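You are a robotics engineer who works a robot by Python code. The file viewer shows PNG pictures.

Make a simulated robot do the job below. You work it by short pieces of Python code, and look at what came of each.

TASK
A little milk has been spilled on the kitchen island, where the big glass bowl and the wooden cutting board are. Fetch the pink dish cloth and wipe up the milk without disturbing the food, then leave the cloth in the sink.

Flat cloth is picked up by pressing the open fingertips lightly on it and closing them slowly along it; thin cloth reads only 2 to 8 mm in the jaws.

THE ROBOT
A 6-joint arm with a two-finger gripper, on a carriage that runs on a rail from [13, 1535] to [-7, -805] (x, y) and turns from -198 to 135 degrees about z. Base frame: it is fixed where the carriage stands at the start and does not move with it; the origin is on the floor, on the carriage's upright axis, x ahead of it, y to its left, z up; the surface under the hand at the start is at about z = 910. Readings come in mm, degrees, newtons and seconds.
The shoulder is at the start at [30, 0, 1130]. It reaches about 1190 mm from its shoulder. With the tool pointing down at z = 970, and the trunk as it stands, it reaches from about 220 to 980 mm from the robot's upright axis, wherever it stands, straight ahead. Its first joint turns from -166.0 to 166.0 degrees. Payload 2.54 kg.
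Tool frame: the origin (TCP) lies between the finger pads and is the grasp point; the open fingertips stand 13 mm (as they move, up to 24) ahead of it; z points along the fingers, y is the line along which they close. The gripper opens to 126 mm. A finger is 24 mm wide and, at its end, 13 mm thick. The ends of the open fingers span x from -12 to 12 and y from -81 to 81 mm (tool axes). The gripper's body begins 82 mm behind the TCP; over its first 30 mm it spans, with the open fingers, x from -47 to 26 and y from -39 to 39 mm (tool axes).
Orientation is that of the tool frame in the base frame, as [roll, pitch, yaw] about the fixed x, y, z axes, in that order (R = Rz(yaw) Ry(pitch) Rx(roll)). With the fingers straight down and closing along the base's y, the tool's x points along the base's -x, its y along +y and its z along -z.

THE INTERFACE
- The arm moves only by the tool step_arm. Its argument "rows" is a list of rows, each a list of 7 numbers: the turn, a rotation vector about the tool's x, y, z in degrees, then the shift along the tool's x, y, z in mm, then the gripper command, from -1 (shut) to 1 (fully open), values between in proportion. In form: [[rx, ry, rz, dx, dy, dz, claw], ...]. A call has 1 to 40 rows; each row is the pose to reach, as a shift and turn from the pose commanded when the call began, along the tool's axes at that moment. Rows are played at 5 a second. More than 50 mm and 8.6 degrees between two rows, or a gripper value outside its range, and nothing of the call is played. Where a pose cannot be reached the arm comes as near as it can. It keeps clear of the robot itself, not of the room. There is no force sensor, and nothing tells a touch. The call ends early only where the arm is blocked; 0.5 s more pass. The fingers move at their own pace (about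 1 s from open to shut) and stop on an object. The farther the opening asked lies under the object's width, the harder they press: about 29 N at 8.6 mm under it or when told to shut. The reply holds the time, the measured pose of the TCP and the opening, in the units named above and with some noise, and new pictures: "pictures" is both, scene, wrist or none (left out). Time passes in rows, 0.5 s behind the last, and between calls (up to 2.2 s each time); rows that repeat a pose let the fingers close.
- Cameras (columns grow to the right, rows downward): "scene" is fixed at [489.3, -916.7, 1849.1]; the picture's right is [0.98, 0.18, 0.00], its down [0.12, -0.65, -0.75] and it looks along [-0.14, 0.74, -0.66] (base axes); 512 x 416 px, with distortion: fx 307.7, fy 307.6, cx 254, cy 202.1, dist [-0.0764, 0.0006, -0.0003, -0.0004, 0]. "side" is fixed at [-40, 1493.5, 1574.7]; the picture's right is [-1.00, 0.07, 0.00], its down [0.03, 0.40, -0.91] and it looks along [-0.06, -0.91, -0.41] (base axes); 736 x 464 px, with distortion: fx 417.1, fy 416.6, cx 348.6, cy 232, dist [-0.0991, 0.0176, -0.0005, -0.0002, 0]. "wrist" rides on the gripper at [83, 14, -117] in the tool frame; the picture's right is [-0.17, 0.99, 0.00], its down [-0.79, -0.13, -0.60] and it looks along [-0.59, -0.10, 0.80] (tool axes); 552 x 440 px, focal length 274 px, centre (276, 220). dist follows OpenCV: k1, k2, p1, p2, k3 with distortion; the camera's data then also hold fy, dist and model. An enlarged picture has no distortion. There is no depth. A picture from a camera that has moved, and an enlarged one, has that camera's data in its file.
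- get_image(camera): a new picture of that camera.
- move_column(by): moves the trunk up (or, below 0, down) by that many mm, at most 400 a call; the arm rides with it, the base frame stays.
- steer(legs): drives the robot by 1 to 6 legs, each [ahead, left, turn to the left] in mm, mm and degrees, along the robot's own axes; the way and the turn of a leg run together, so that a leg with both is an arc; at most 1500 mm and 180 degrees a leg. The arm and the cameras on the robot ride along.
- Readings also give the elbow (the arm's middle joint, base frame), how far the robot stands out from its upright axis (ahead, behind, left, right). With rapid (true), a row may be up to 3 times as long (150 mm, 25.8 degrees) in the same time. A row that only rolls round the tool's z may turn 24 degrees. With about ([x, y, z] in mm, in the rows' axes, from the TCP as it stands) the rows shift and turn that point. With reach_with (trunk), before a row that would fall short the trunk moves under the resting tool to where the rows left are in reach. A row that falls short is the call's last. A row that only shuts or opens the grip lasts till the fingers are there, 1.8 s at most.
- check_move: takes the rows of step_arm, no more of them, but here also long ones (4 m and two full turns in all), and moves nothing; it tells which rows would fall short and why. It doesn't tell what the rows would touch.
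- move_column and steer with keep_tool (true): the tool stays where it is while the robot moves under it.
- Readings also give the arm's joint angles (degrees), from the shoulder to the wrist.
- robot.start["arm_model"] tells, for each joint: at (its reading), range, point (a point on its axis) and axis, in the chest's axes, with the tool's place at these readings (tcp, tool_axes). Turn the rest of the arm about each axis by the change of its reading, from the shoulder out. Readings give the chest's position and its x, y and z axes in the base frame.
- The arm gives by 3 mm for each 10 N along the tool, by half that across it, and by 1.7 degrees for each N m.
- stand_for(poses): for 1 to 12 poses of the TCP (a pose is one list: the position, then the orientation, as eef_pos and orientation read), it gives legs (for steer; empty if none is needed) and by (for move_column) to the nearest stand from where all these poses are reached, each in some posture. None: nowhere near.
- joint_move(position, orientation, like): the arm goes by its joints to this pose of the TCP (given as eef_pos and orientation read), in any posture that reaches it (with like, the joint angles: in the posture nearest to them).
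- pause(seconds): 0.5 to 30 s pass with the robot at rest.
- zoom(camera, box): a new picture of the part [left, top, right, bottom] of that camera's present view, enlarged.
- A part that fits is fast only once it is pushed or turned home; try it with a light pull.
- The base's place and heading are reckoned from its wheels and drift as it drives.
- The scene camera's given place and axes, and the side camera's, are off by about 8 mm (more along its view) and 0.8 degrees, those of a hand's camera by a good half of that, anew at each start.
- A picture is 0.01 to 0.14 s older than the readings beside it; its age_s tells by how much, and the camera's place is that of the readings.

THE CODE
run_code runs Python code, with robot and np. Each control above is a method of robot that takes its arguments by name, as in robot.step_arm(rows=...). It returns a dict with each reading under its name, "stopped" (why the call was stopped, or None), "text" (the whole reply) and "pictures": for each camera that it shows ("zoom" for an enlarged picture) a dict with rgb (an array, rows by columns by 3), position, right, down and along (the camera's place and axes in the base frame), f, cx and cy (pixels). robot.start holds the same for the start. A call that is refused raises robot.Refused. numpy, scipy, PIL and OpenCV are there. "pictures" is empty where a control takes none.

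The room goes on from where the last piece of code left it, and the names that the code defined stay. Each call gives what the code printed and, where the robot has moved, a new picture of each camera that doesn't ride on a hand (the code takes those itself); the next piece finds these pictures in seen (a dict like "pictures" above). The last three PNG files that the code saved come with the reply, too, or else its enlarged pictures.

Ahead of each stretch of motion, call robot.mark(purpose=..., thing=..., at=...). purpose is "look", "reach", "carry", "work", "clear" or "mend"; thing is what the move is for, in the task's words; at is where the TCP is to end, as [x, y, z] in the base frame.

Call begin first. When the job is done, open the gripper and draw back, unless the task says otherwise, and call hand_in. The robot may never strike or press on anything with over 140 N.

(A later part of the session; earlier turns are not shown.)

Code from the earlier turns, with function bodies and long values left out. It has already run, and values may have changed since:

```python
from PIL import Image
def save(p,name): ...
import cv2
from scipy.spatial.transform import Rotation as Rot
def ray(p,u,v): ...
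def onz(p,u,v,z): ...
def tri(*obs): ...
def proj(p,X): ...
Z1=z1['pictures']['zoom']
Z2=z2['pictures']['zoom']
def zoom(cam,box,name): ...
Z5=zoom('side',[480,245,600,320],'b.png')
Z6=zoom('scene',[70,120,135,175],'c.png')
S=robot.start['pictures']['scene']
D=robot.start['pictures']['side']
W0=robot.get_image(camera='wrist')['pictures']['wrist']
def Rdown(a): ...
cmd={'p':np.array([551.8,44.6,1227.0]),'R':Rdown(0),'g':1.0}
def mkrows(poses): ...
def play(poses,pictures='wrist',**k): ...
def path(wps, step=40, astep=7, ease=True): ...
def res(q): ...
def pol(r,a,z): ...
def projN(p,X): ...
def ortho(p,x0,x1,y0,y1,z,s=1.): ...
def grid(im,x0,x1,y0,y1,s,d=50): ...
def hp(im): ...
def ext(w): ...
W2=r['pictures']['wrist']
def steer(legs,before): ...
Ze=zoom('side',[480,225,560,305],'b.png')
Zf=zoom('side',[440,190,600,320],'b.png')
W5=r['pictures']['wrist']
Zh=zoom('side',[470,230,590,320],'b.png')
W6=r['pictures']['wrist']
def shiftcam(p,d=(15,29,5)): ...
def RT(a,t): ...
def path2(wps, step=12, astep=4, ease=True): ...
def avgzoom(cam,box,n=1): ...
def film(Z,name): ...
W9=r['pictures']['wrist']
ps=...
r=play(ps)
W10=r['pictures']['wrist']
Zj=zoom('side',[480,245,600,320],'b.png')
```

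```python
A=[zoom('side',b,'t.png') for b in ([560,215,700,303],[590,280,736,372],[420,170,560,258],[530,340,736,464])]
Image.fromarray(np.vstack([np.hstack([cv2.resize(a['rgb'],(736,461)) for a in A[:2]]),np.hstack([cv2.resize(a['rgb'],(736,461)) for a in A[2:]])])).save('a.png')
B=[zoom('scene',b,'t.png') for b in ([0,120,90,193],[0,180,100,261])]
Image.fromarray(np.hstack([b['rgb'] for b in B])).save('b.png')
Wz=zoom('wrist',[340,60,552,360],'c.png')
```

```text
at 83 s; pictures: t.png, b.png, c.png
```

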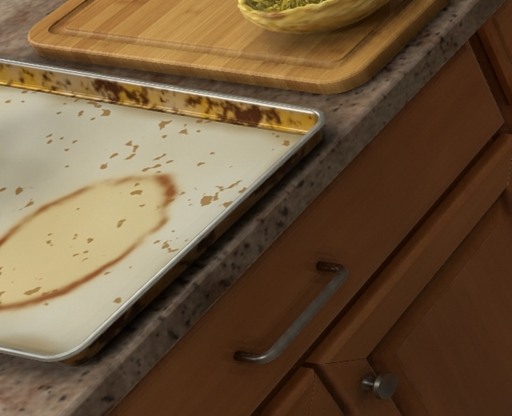

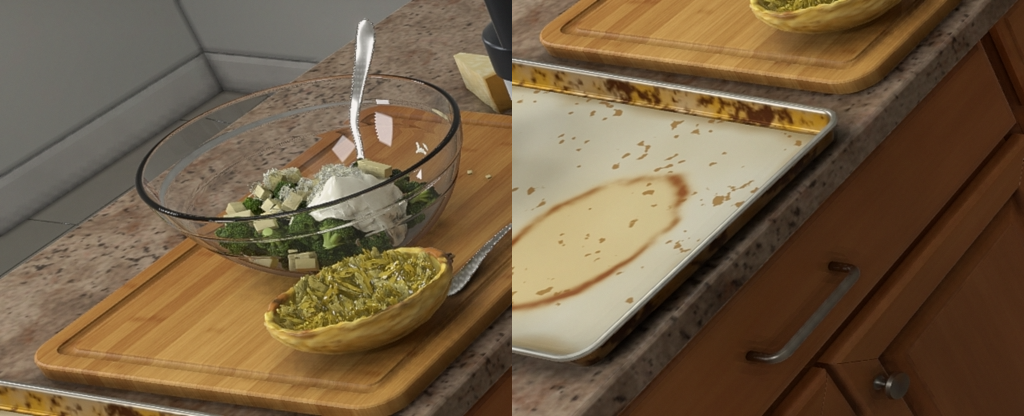

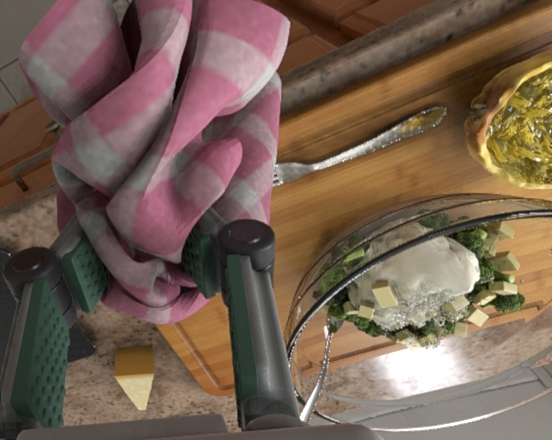

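View /workdir/runs/start0/a.png

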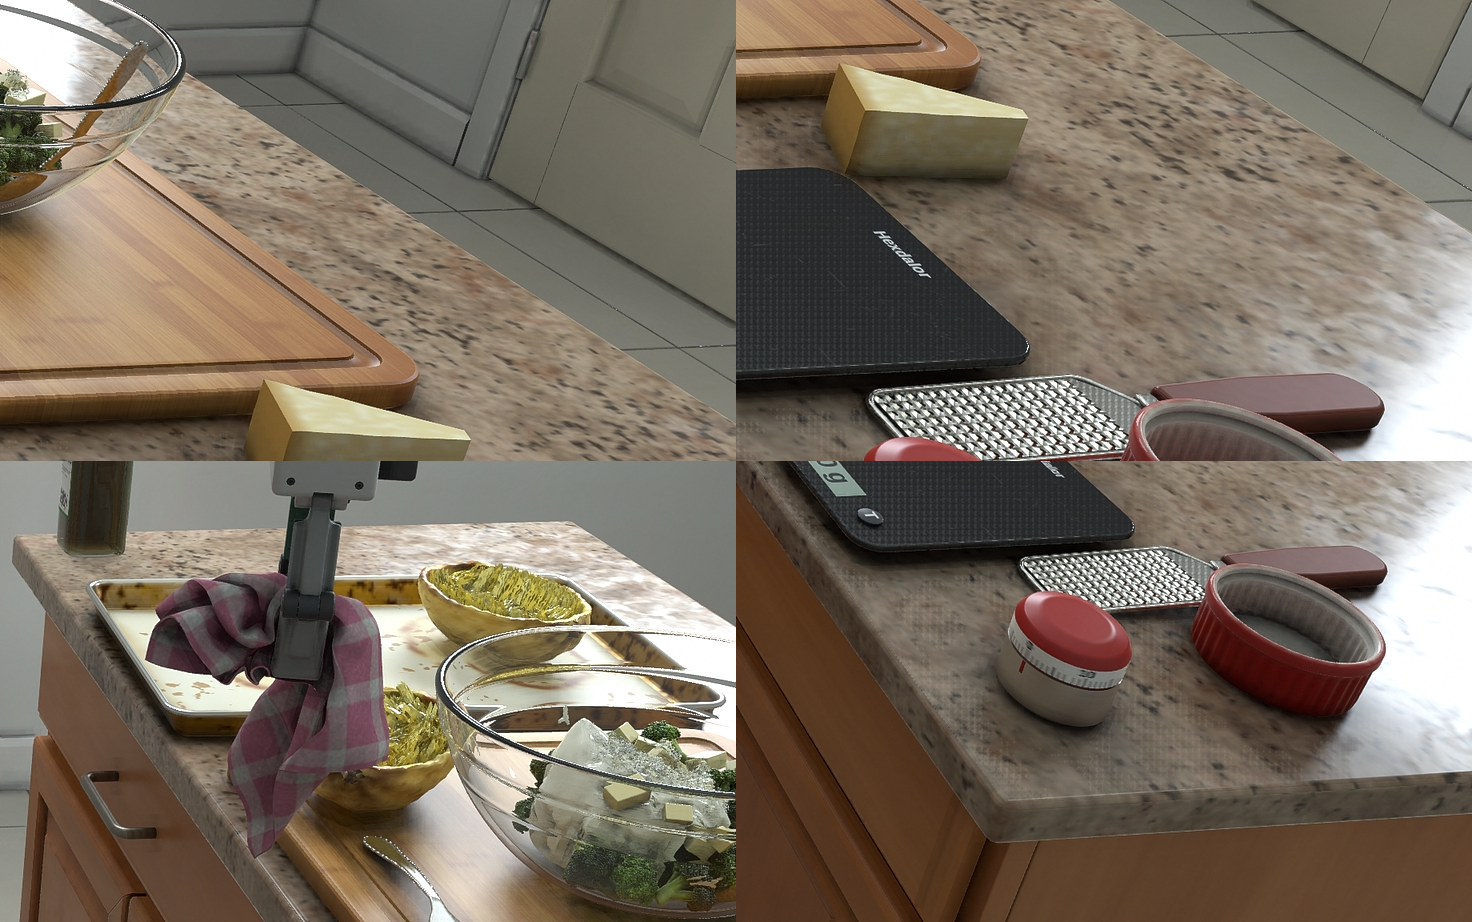

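```python
def steer(legs,before):
    r=robot.steer(legs=legs)
    h=lambda q:np.degrees(np.arctan2(q['chest axes'][0][1],q['chest axes'][0][0]))
    T=Rot.from_euler('z',h(r)-h(before),degrees=True)
    a=np.r_[before['chest position'][:2],0];b=np.r_[r['chest position'][:2],0]
    cmd['p']=T.apply(cmd['p']-a)+b;cmd['R']=T*cmd['R']
    print(r['text']);print(cmd['p'],cmd['R'].as_euler('xyz',degrees=True));return r
robot.mark(purpose='carry',thing='pink dish cloth to the sink',at=[585,255,1170])
r=steer([[0,0,-114]],r)
W11=robot.get_image(camera='wrist')['pictures']['wrist'];save(W11,'a.png')
Zs=zoom('scene',[265,80,425,230],'b.png')
Zt=zoom('side',[0,110,260,360],'c.png')
```

```text
time: 88.2
eef_pos: [578.6, 264.8, 1166.8]
orientation: [-179.9, 0.0, -132.3]
gripper_width: 4.8
joint angles: [-4.9, 16.1, 0.0, 112.2, -0.2, 89.9, -22.8]
elbow: [142.5, 64.8, 1559.7]
trunk travel left (down, up): [-350.0, 140.0]
robot x, y, heading: [4.6, -1.2, 20.2]
stands out: [742.0, 486.0, 1698.0, 1015.0]
chest position: [0.0, -0.0, 1129.7]
chest axes: [[0.9392, 0.3433, -0.0001], [-0.3433, 0.9392, 0.0001], [0.0001, -0.0001, 1.0]]
[ 579.7231772   265.93427349 1170.        ] [-180.            0.         -132.17190573]
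at 89 s; pictures: scene, side, a.png, b.png, c.png
```

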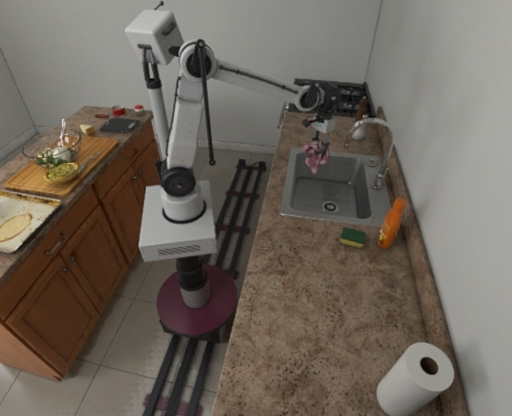

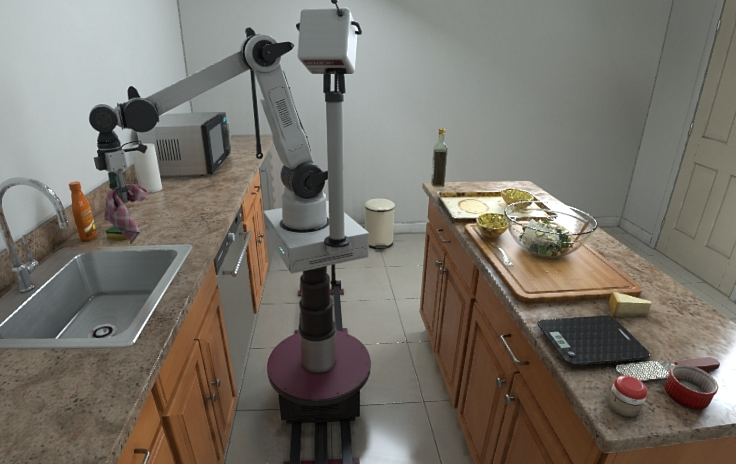

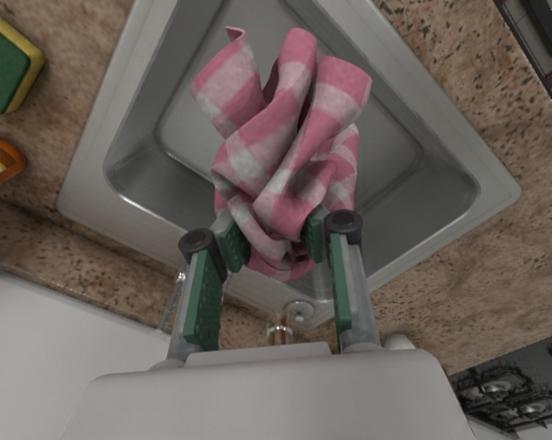

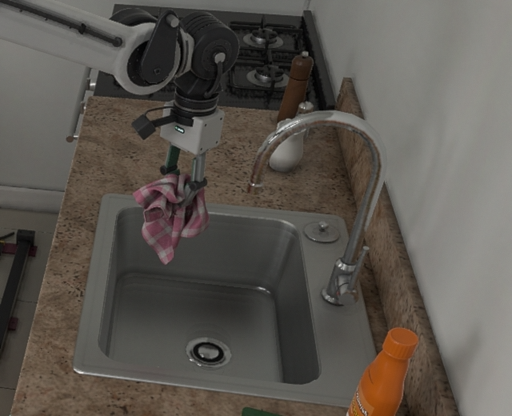

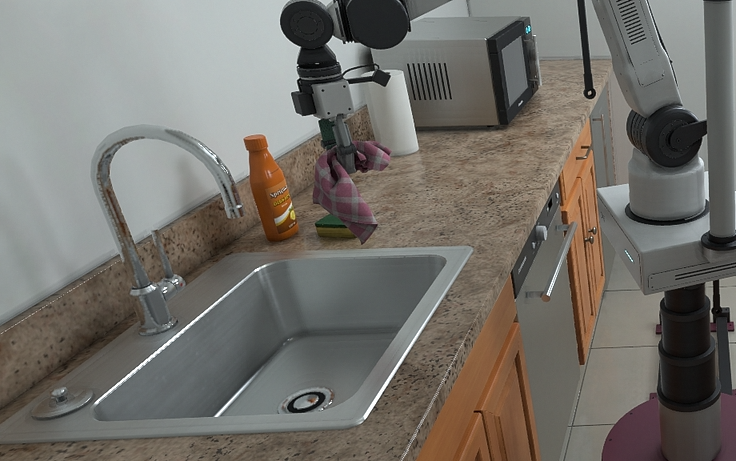

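```python
Image.fromarray(np.hstack([grid(ortho(w,380,980,0,720,912,1.1),380,980,0,720,1.1) for w in (W11,W0)])).save('a.png')
print('drain',tri((W0,438,114),(W2,419,181)))
print('spout',tri((W11,281,331),(Zs,255,188),(Zt,234,214)),tri((Zs,255,188),(Zt,234,214)))
print('tip proj',proj(Zs,cmd['p']),proj(Zt,cmd['p']))
ps=path([[*cmd['p'],47.8,-1],[585,262,1000,47.8,-1],[610,268,880,47.8,-1],[630,275,805,47.8,-1]],step=35)
print(robot.check_move(rows=mkrows(ps))['text'])
```

```text
drain (array([697.2, 378. , 729.6]), [1.0, 1.0])
spout (array([ 700.1,  375.9, 1122.9]), [11.1, 17.2, 8.1]) (array([ 695.6,  381.1, 1118. ]), [11.9, 11.9])
tip proj [196.51145409 185.01667903] [340.10838752 162.34060544]
every row is in reach
at 92 s; pictures: scene, side, a.png
```

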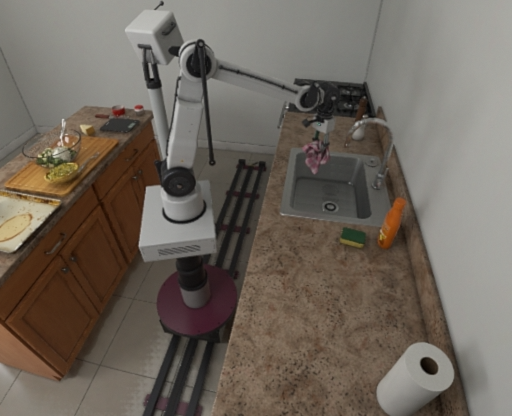

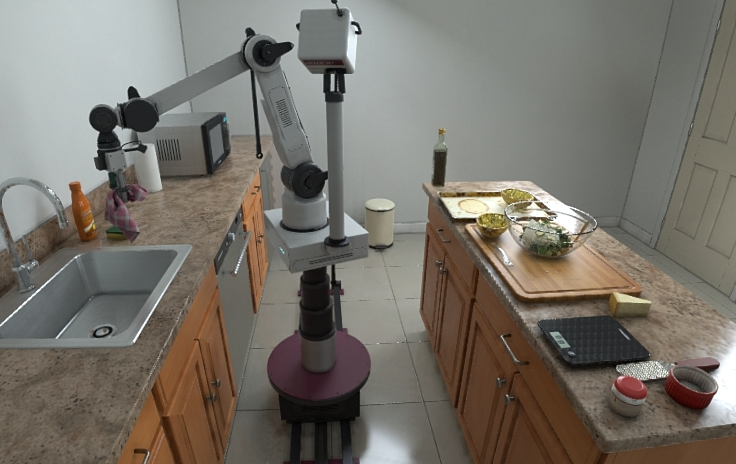

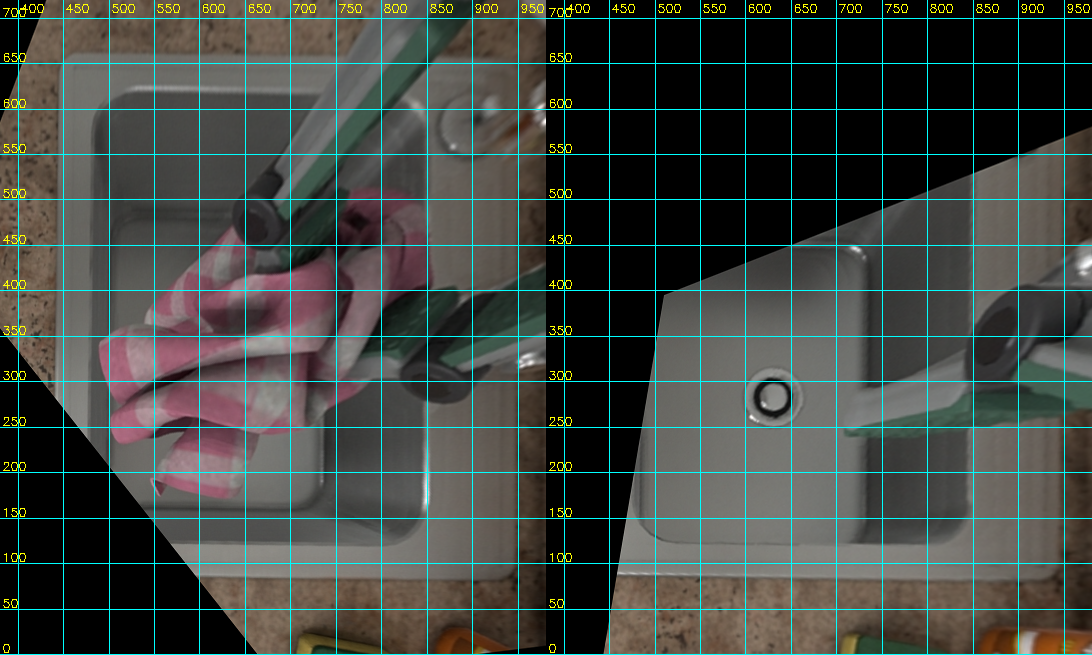

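```python
robot.mark(purpose='carry',thing='pink dish cloth into the sink',at=[620,268,782])
r=play(path([[*cmd['p'],47.8,-1],[586,262,1000,47.8,-1],[602,262,875,47.8,-1],[620,268,782,47.8,-1]],step=33),pictures='none')
if not r['stopped']:
    robot.mark(purpose='clear',thing='pink dish cloth',at=[620,268,782])
    r=play([((620,268,782),Rdown(47.8),1.0)])
    save(r['pictures']['wrist'],'a.png')
Zs=zoom('scene',[275,130,400,230],'b.png')
Zt=zoom('side',[0,200,220,360],'c.png')
```

```text
t 95.0 pos [621.6, 267.5, 782.2] cmd [620. 268. 782.] ori [-179.9, 0.0, -132.3] w 4.8 stopped None j [-3.4, 54.7, 0.0, 153.8, -0.2, 89.9, -24.3]
t 96.4 pos [621.7, 267.6, 782.0] cmd [620 268 782] ori [-179.9, 0.0, -132.3] w 124.9 stopped None j [-3.4, 54.7, 0.0, 153.8, -0.2, 89.9, -24.3]
at 97 s; pictures: scene, side, a.png, b.png, c.png
```

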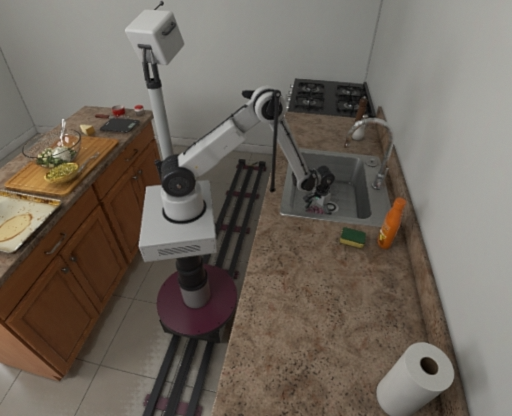

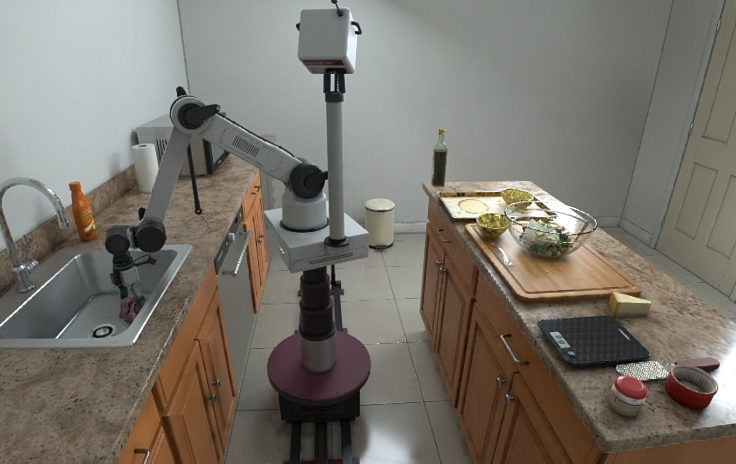

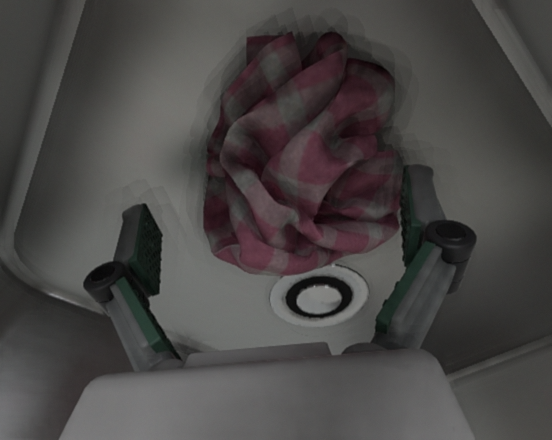

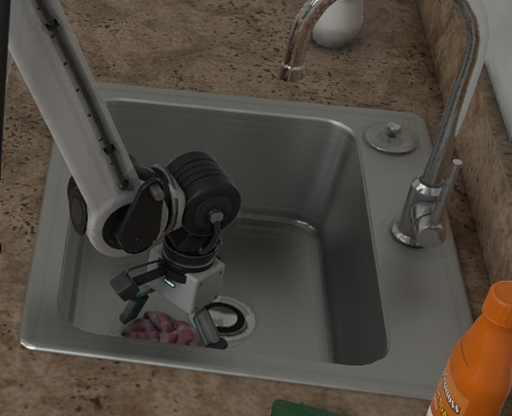

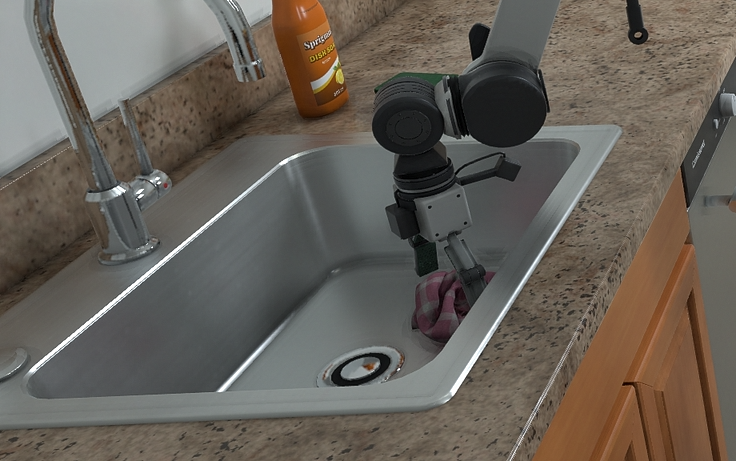

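```python
robot.mark(purpose='clear',thing='pink dish cloth',at=[540,240,1130])
r=play(path([[620,268,782,47.8,1],[604,263,880,47.8,1],[578,254,1010,47.8,1],[540,240,1130,47.8,1]],step=38))
save(r['pictures']['wrist'],'a.png')
now=zoom('side',[420,160,660,330],'t.png')
Image.fromarray(np.hstack([Z1['rgb'],now['rgb']])).save('b.png')
n2=zoom('scene',[70,120,135,175],'t.png')
n3=zoom('scene',[260,100,420,260],'t.png')
Image.fromarray(np.hstack([Z6['rgb'],n2['rgb'],n3['rgb']])).save('c.png')
```

```text
t 100.3 pos [538.5, 240.1, 1126.3] cmd [ 540.  240. 1130.] ori [-179.8, 0.0, -132.3] w 124.9 stopped None j [-4.1, 12.9, 0.0, 119.4, -0.2, 89.9, -23.6]
at 102 s; pictures: scene, side, b.png, t.png, c.png
```

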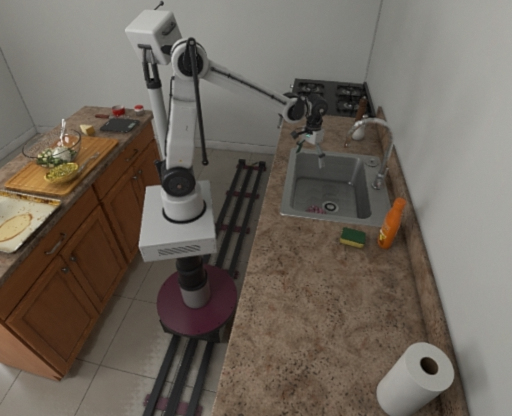

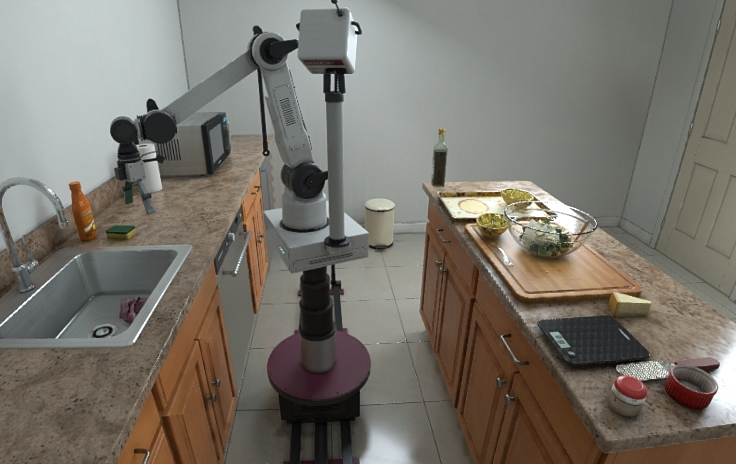

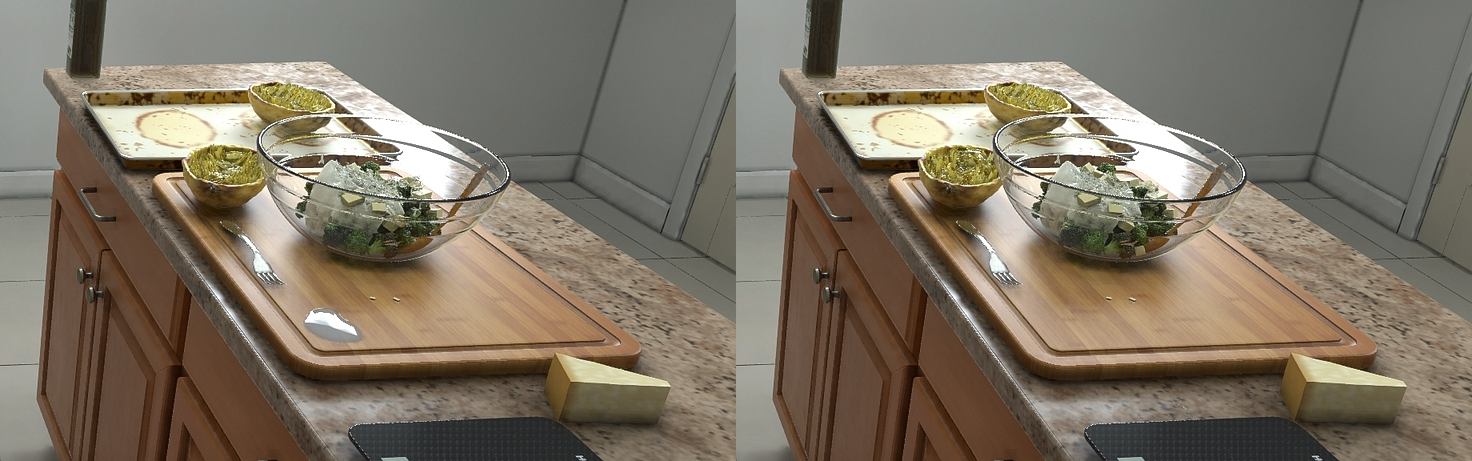

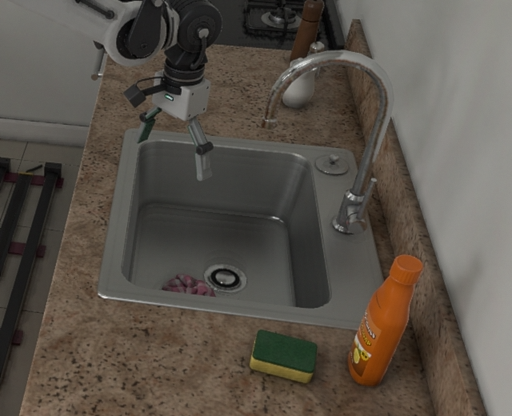

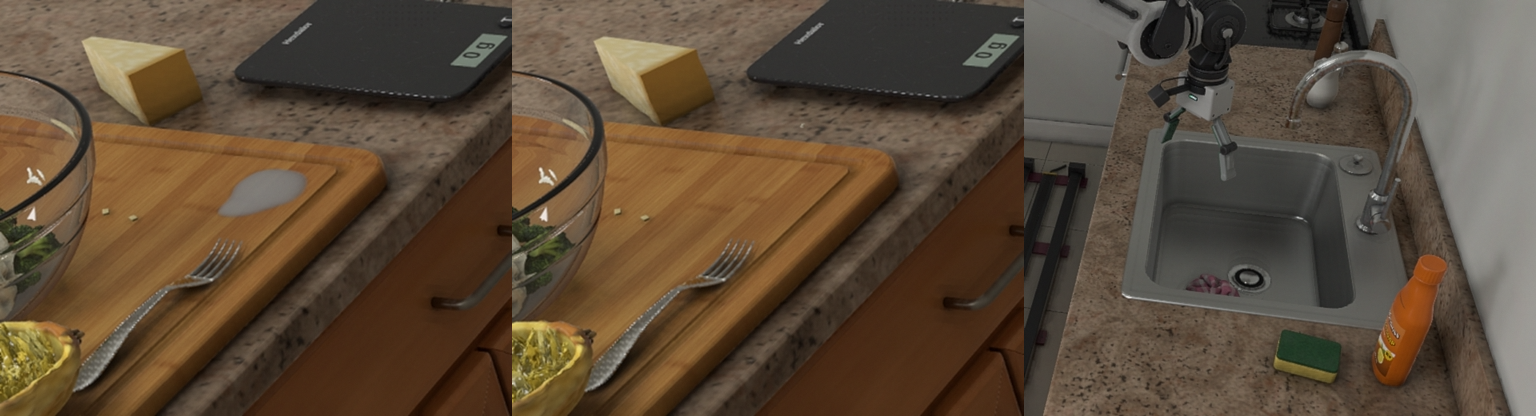

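```python
X=onz(Zj,570,406,910);print(X)
u,v=proj(D,X);a=zoom('side',[int(u-20),int(v-13),int(u+20),int(v+13)],'t.png')
u,v=proj(S,X);b=zoom('scene',[int(u-14),int(v-11),int(u+14),int(v+11)],'t.png')
def crop(p,X,h=45):
    u,v=proj(p,X).astype(int);im=cv2.copyMakeBorder(p['rgb'],h,h,h,h,0);return cv2.resize(im[v:v+2*h,u:u+2*h],(300,300),interpolation=cv2.INTER_CUBIC)
Xw=onz(W6,95,181,914);print(Xw)
Image.fromarray(np.vstack([np.hstack([crop(p,X) for p in (Z5,Zf,Zh,Zj,a)]),np.hstack([crop(Z6,X,25),crop(b,X),crop(W5,Xw,25),crop(W6,Xw,25),crop(W9,Xw,25)])])).save('a.png')
```

```text
[-736.26509368  599.22398025  910.        ]
[-715.13506928  612.8486924   914.        ]
at 105 s; pictures: t.png, a.png
```

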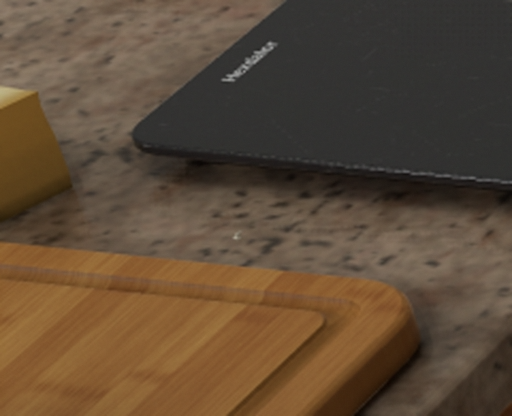

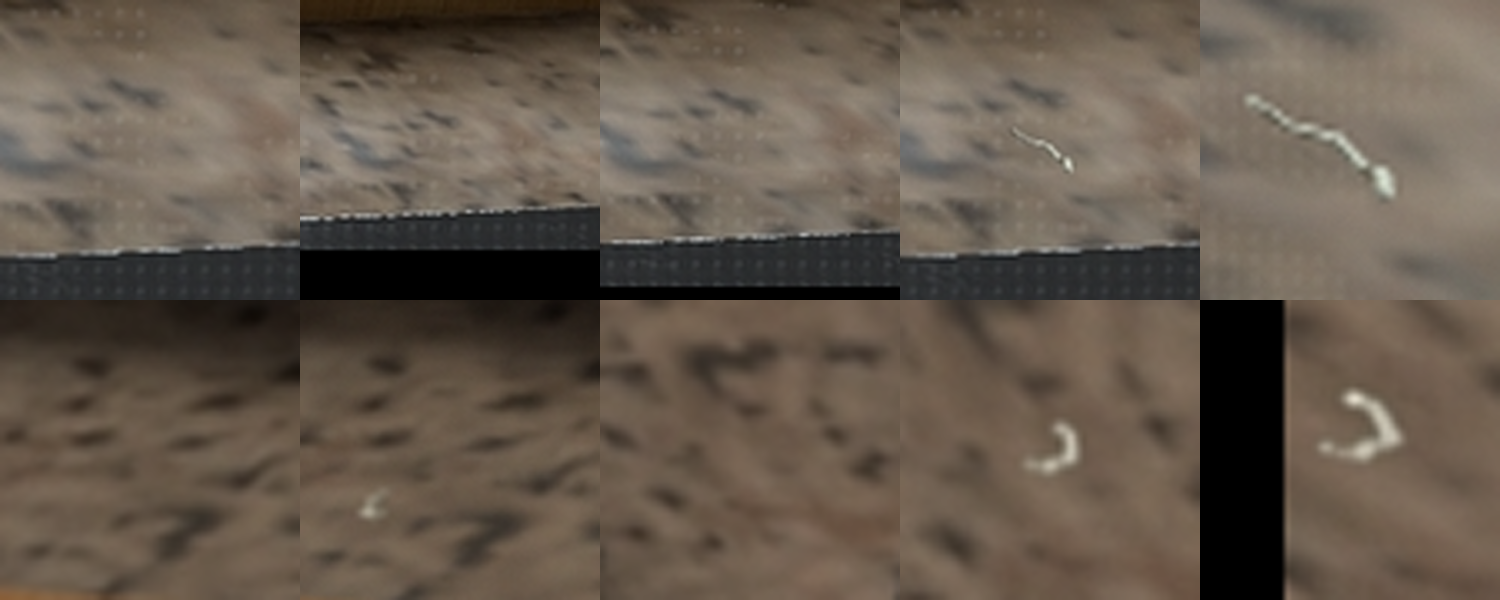

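```python
n5=zoom('side',[480,245,600,320],'t.png');ne=zoom('side',[480,225,560,305],'t.png');n2b=zoom('scene',[0,90,170,260],'t.png')
def dif(a,b):
    h=lambda p:(lambda g:cv2.GaussianBlur(g,(0,0),.8)-cv2.GaussianBlur(g,(0,0),5))(cv2.cvtColor(p['rgb'],cv2.COLOR_RGB2GRAY).astype(np.float32))
    return np.repeat(np.clip(128+3*(h(b)-h(a)),0,255).astype(np.uint8)[...,None],3,2)
Image.fromarray(np.vstack([np.hstack([dif(Z5,n5),dif(Z1,now)]),np.hstack([Ze['rgb'],ne['rgb']])])).save('a.png')
Image.fromarray(np.hstack([dif(Z6,n2),dif(Z2,n2b)])).save('b.png')
```

```text
at 108 s; pictures: t.png, a.png, b.png
```

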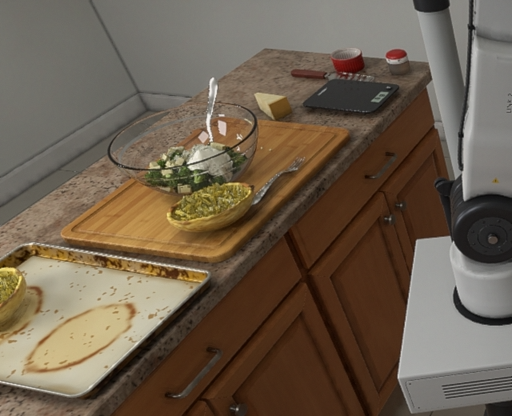

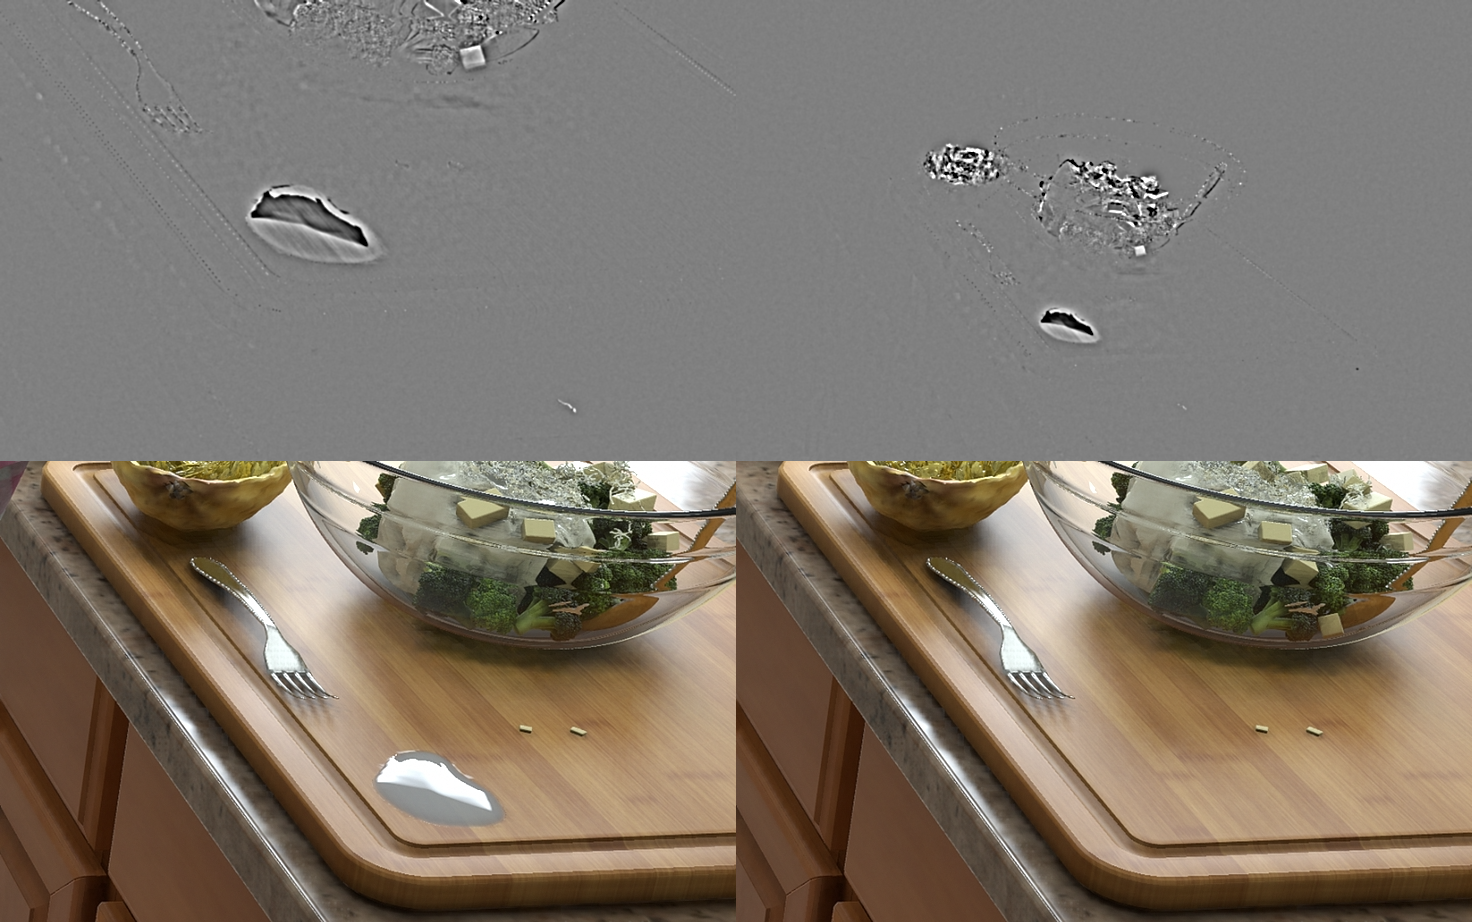

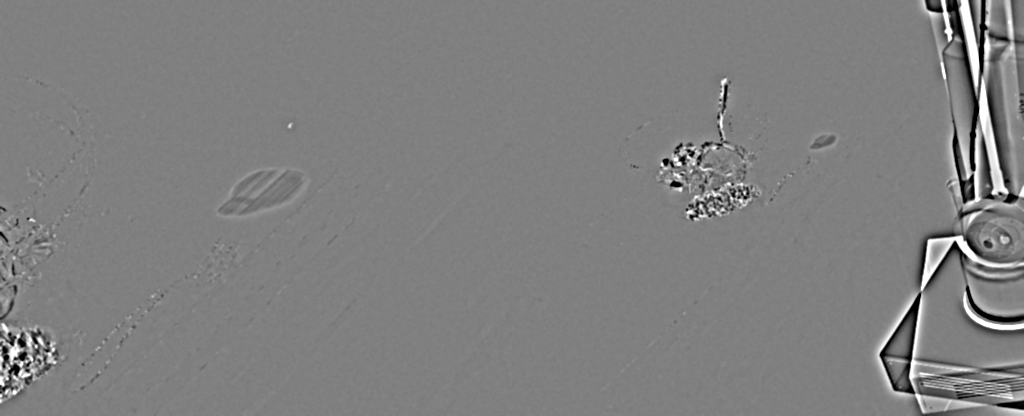

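Request:
hand_in()

```text
Handed in.
```

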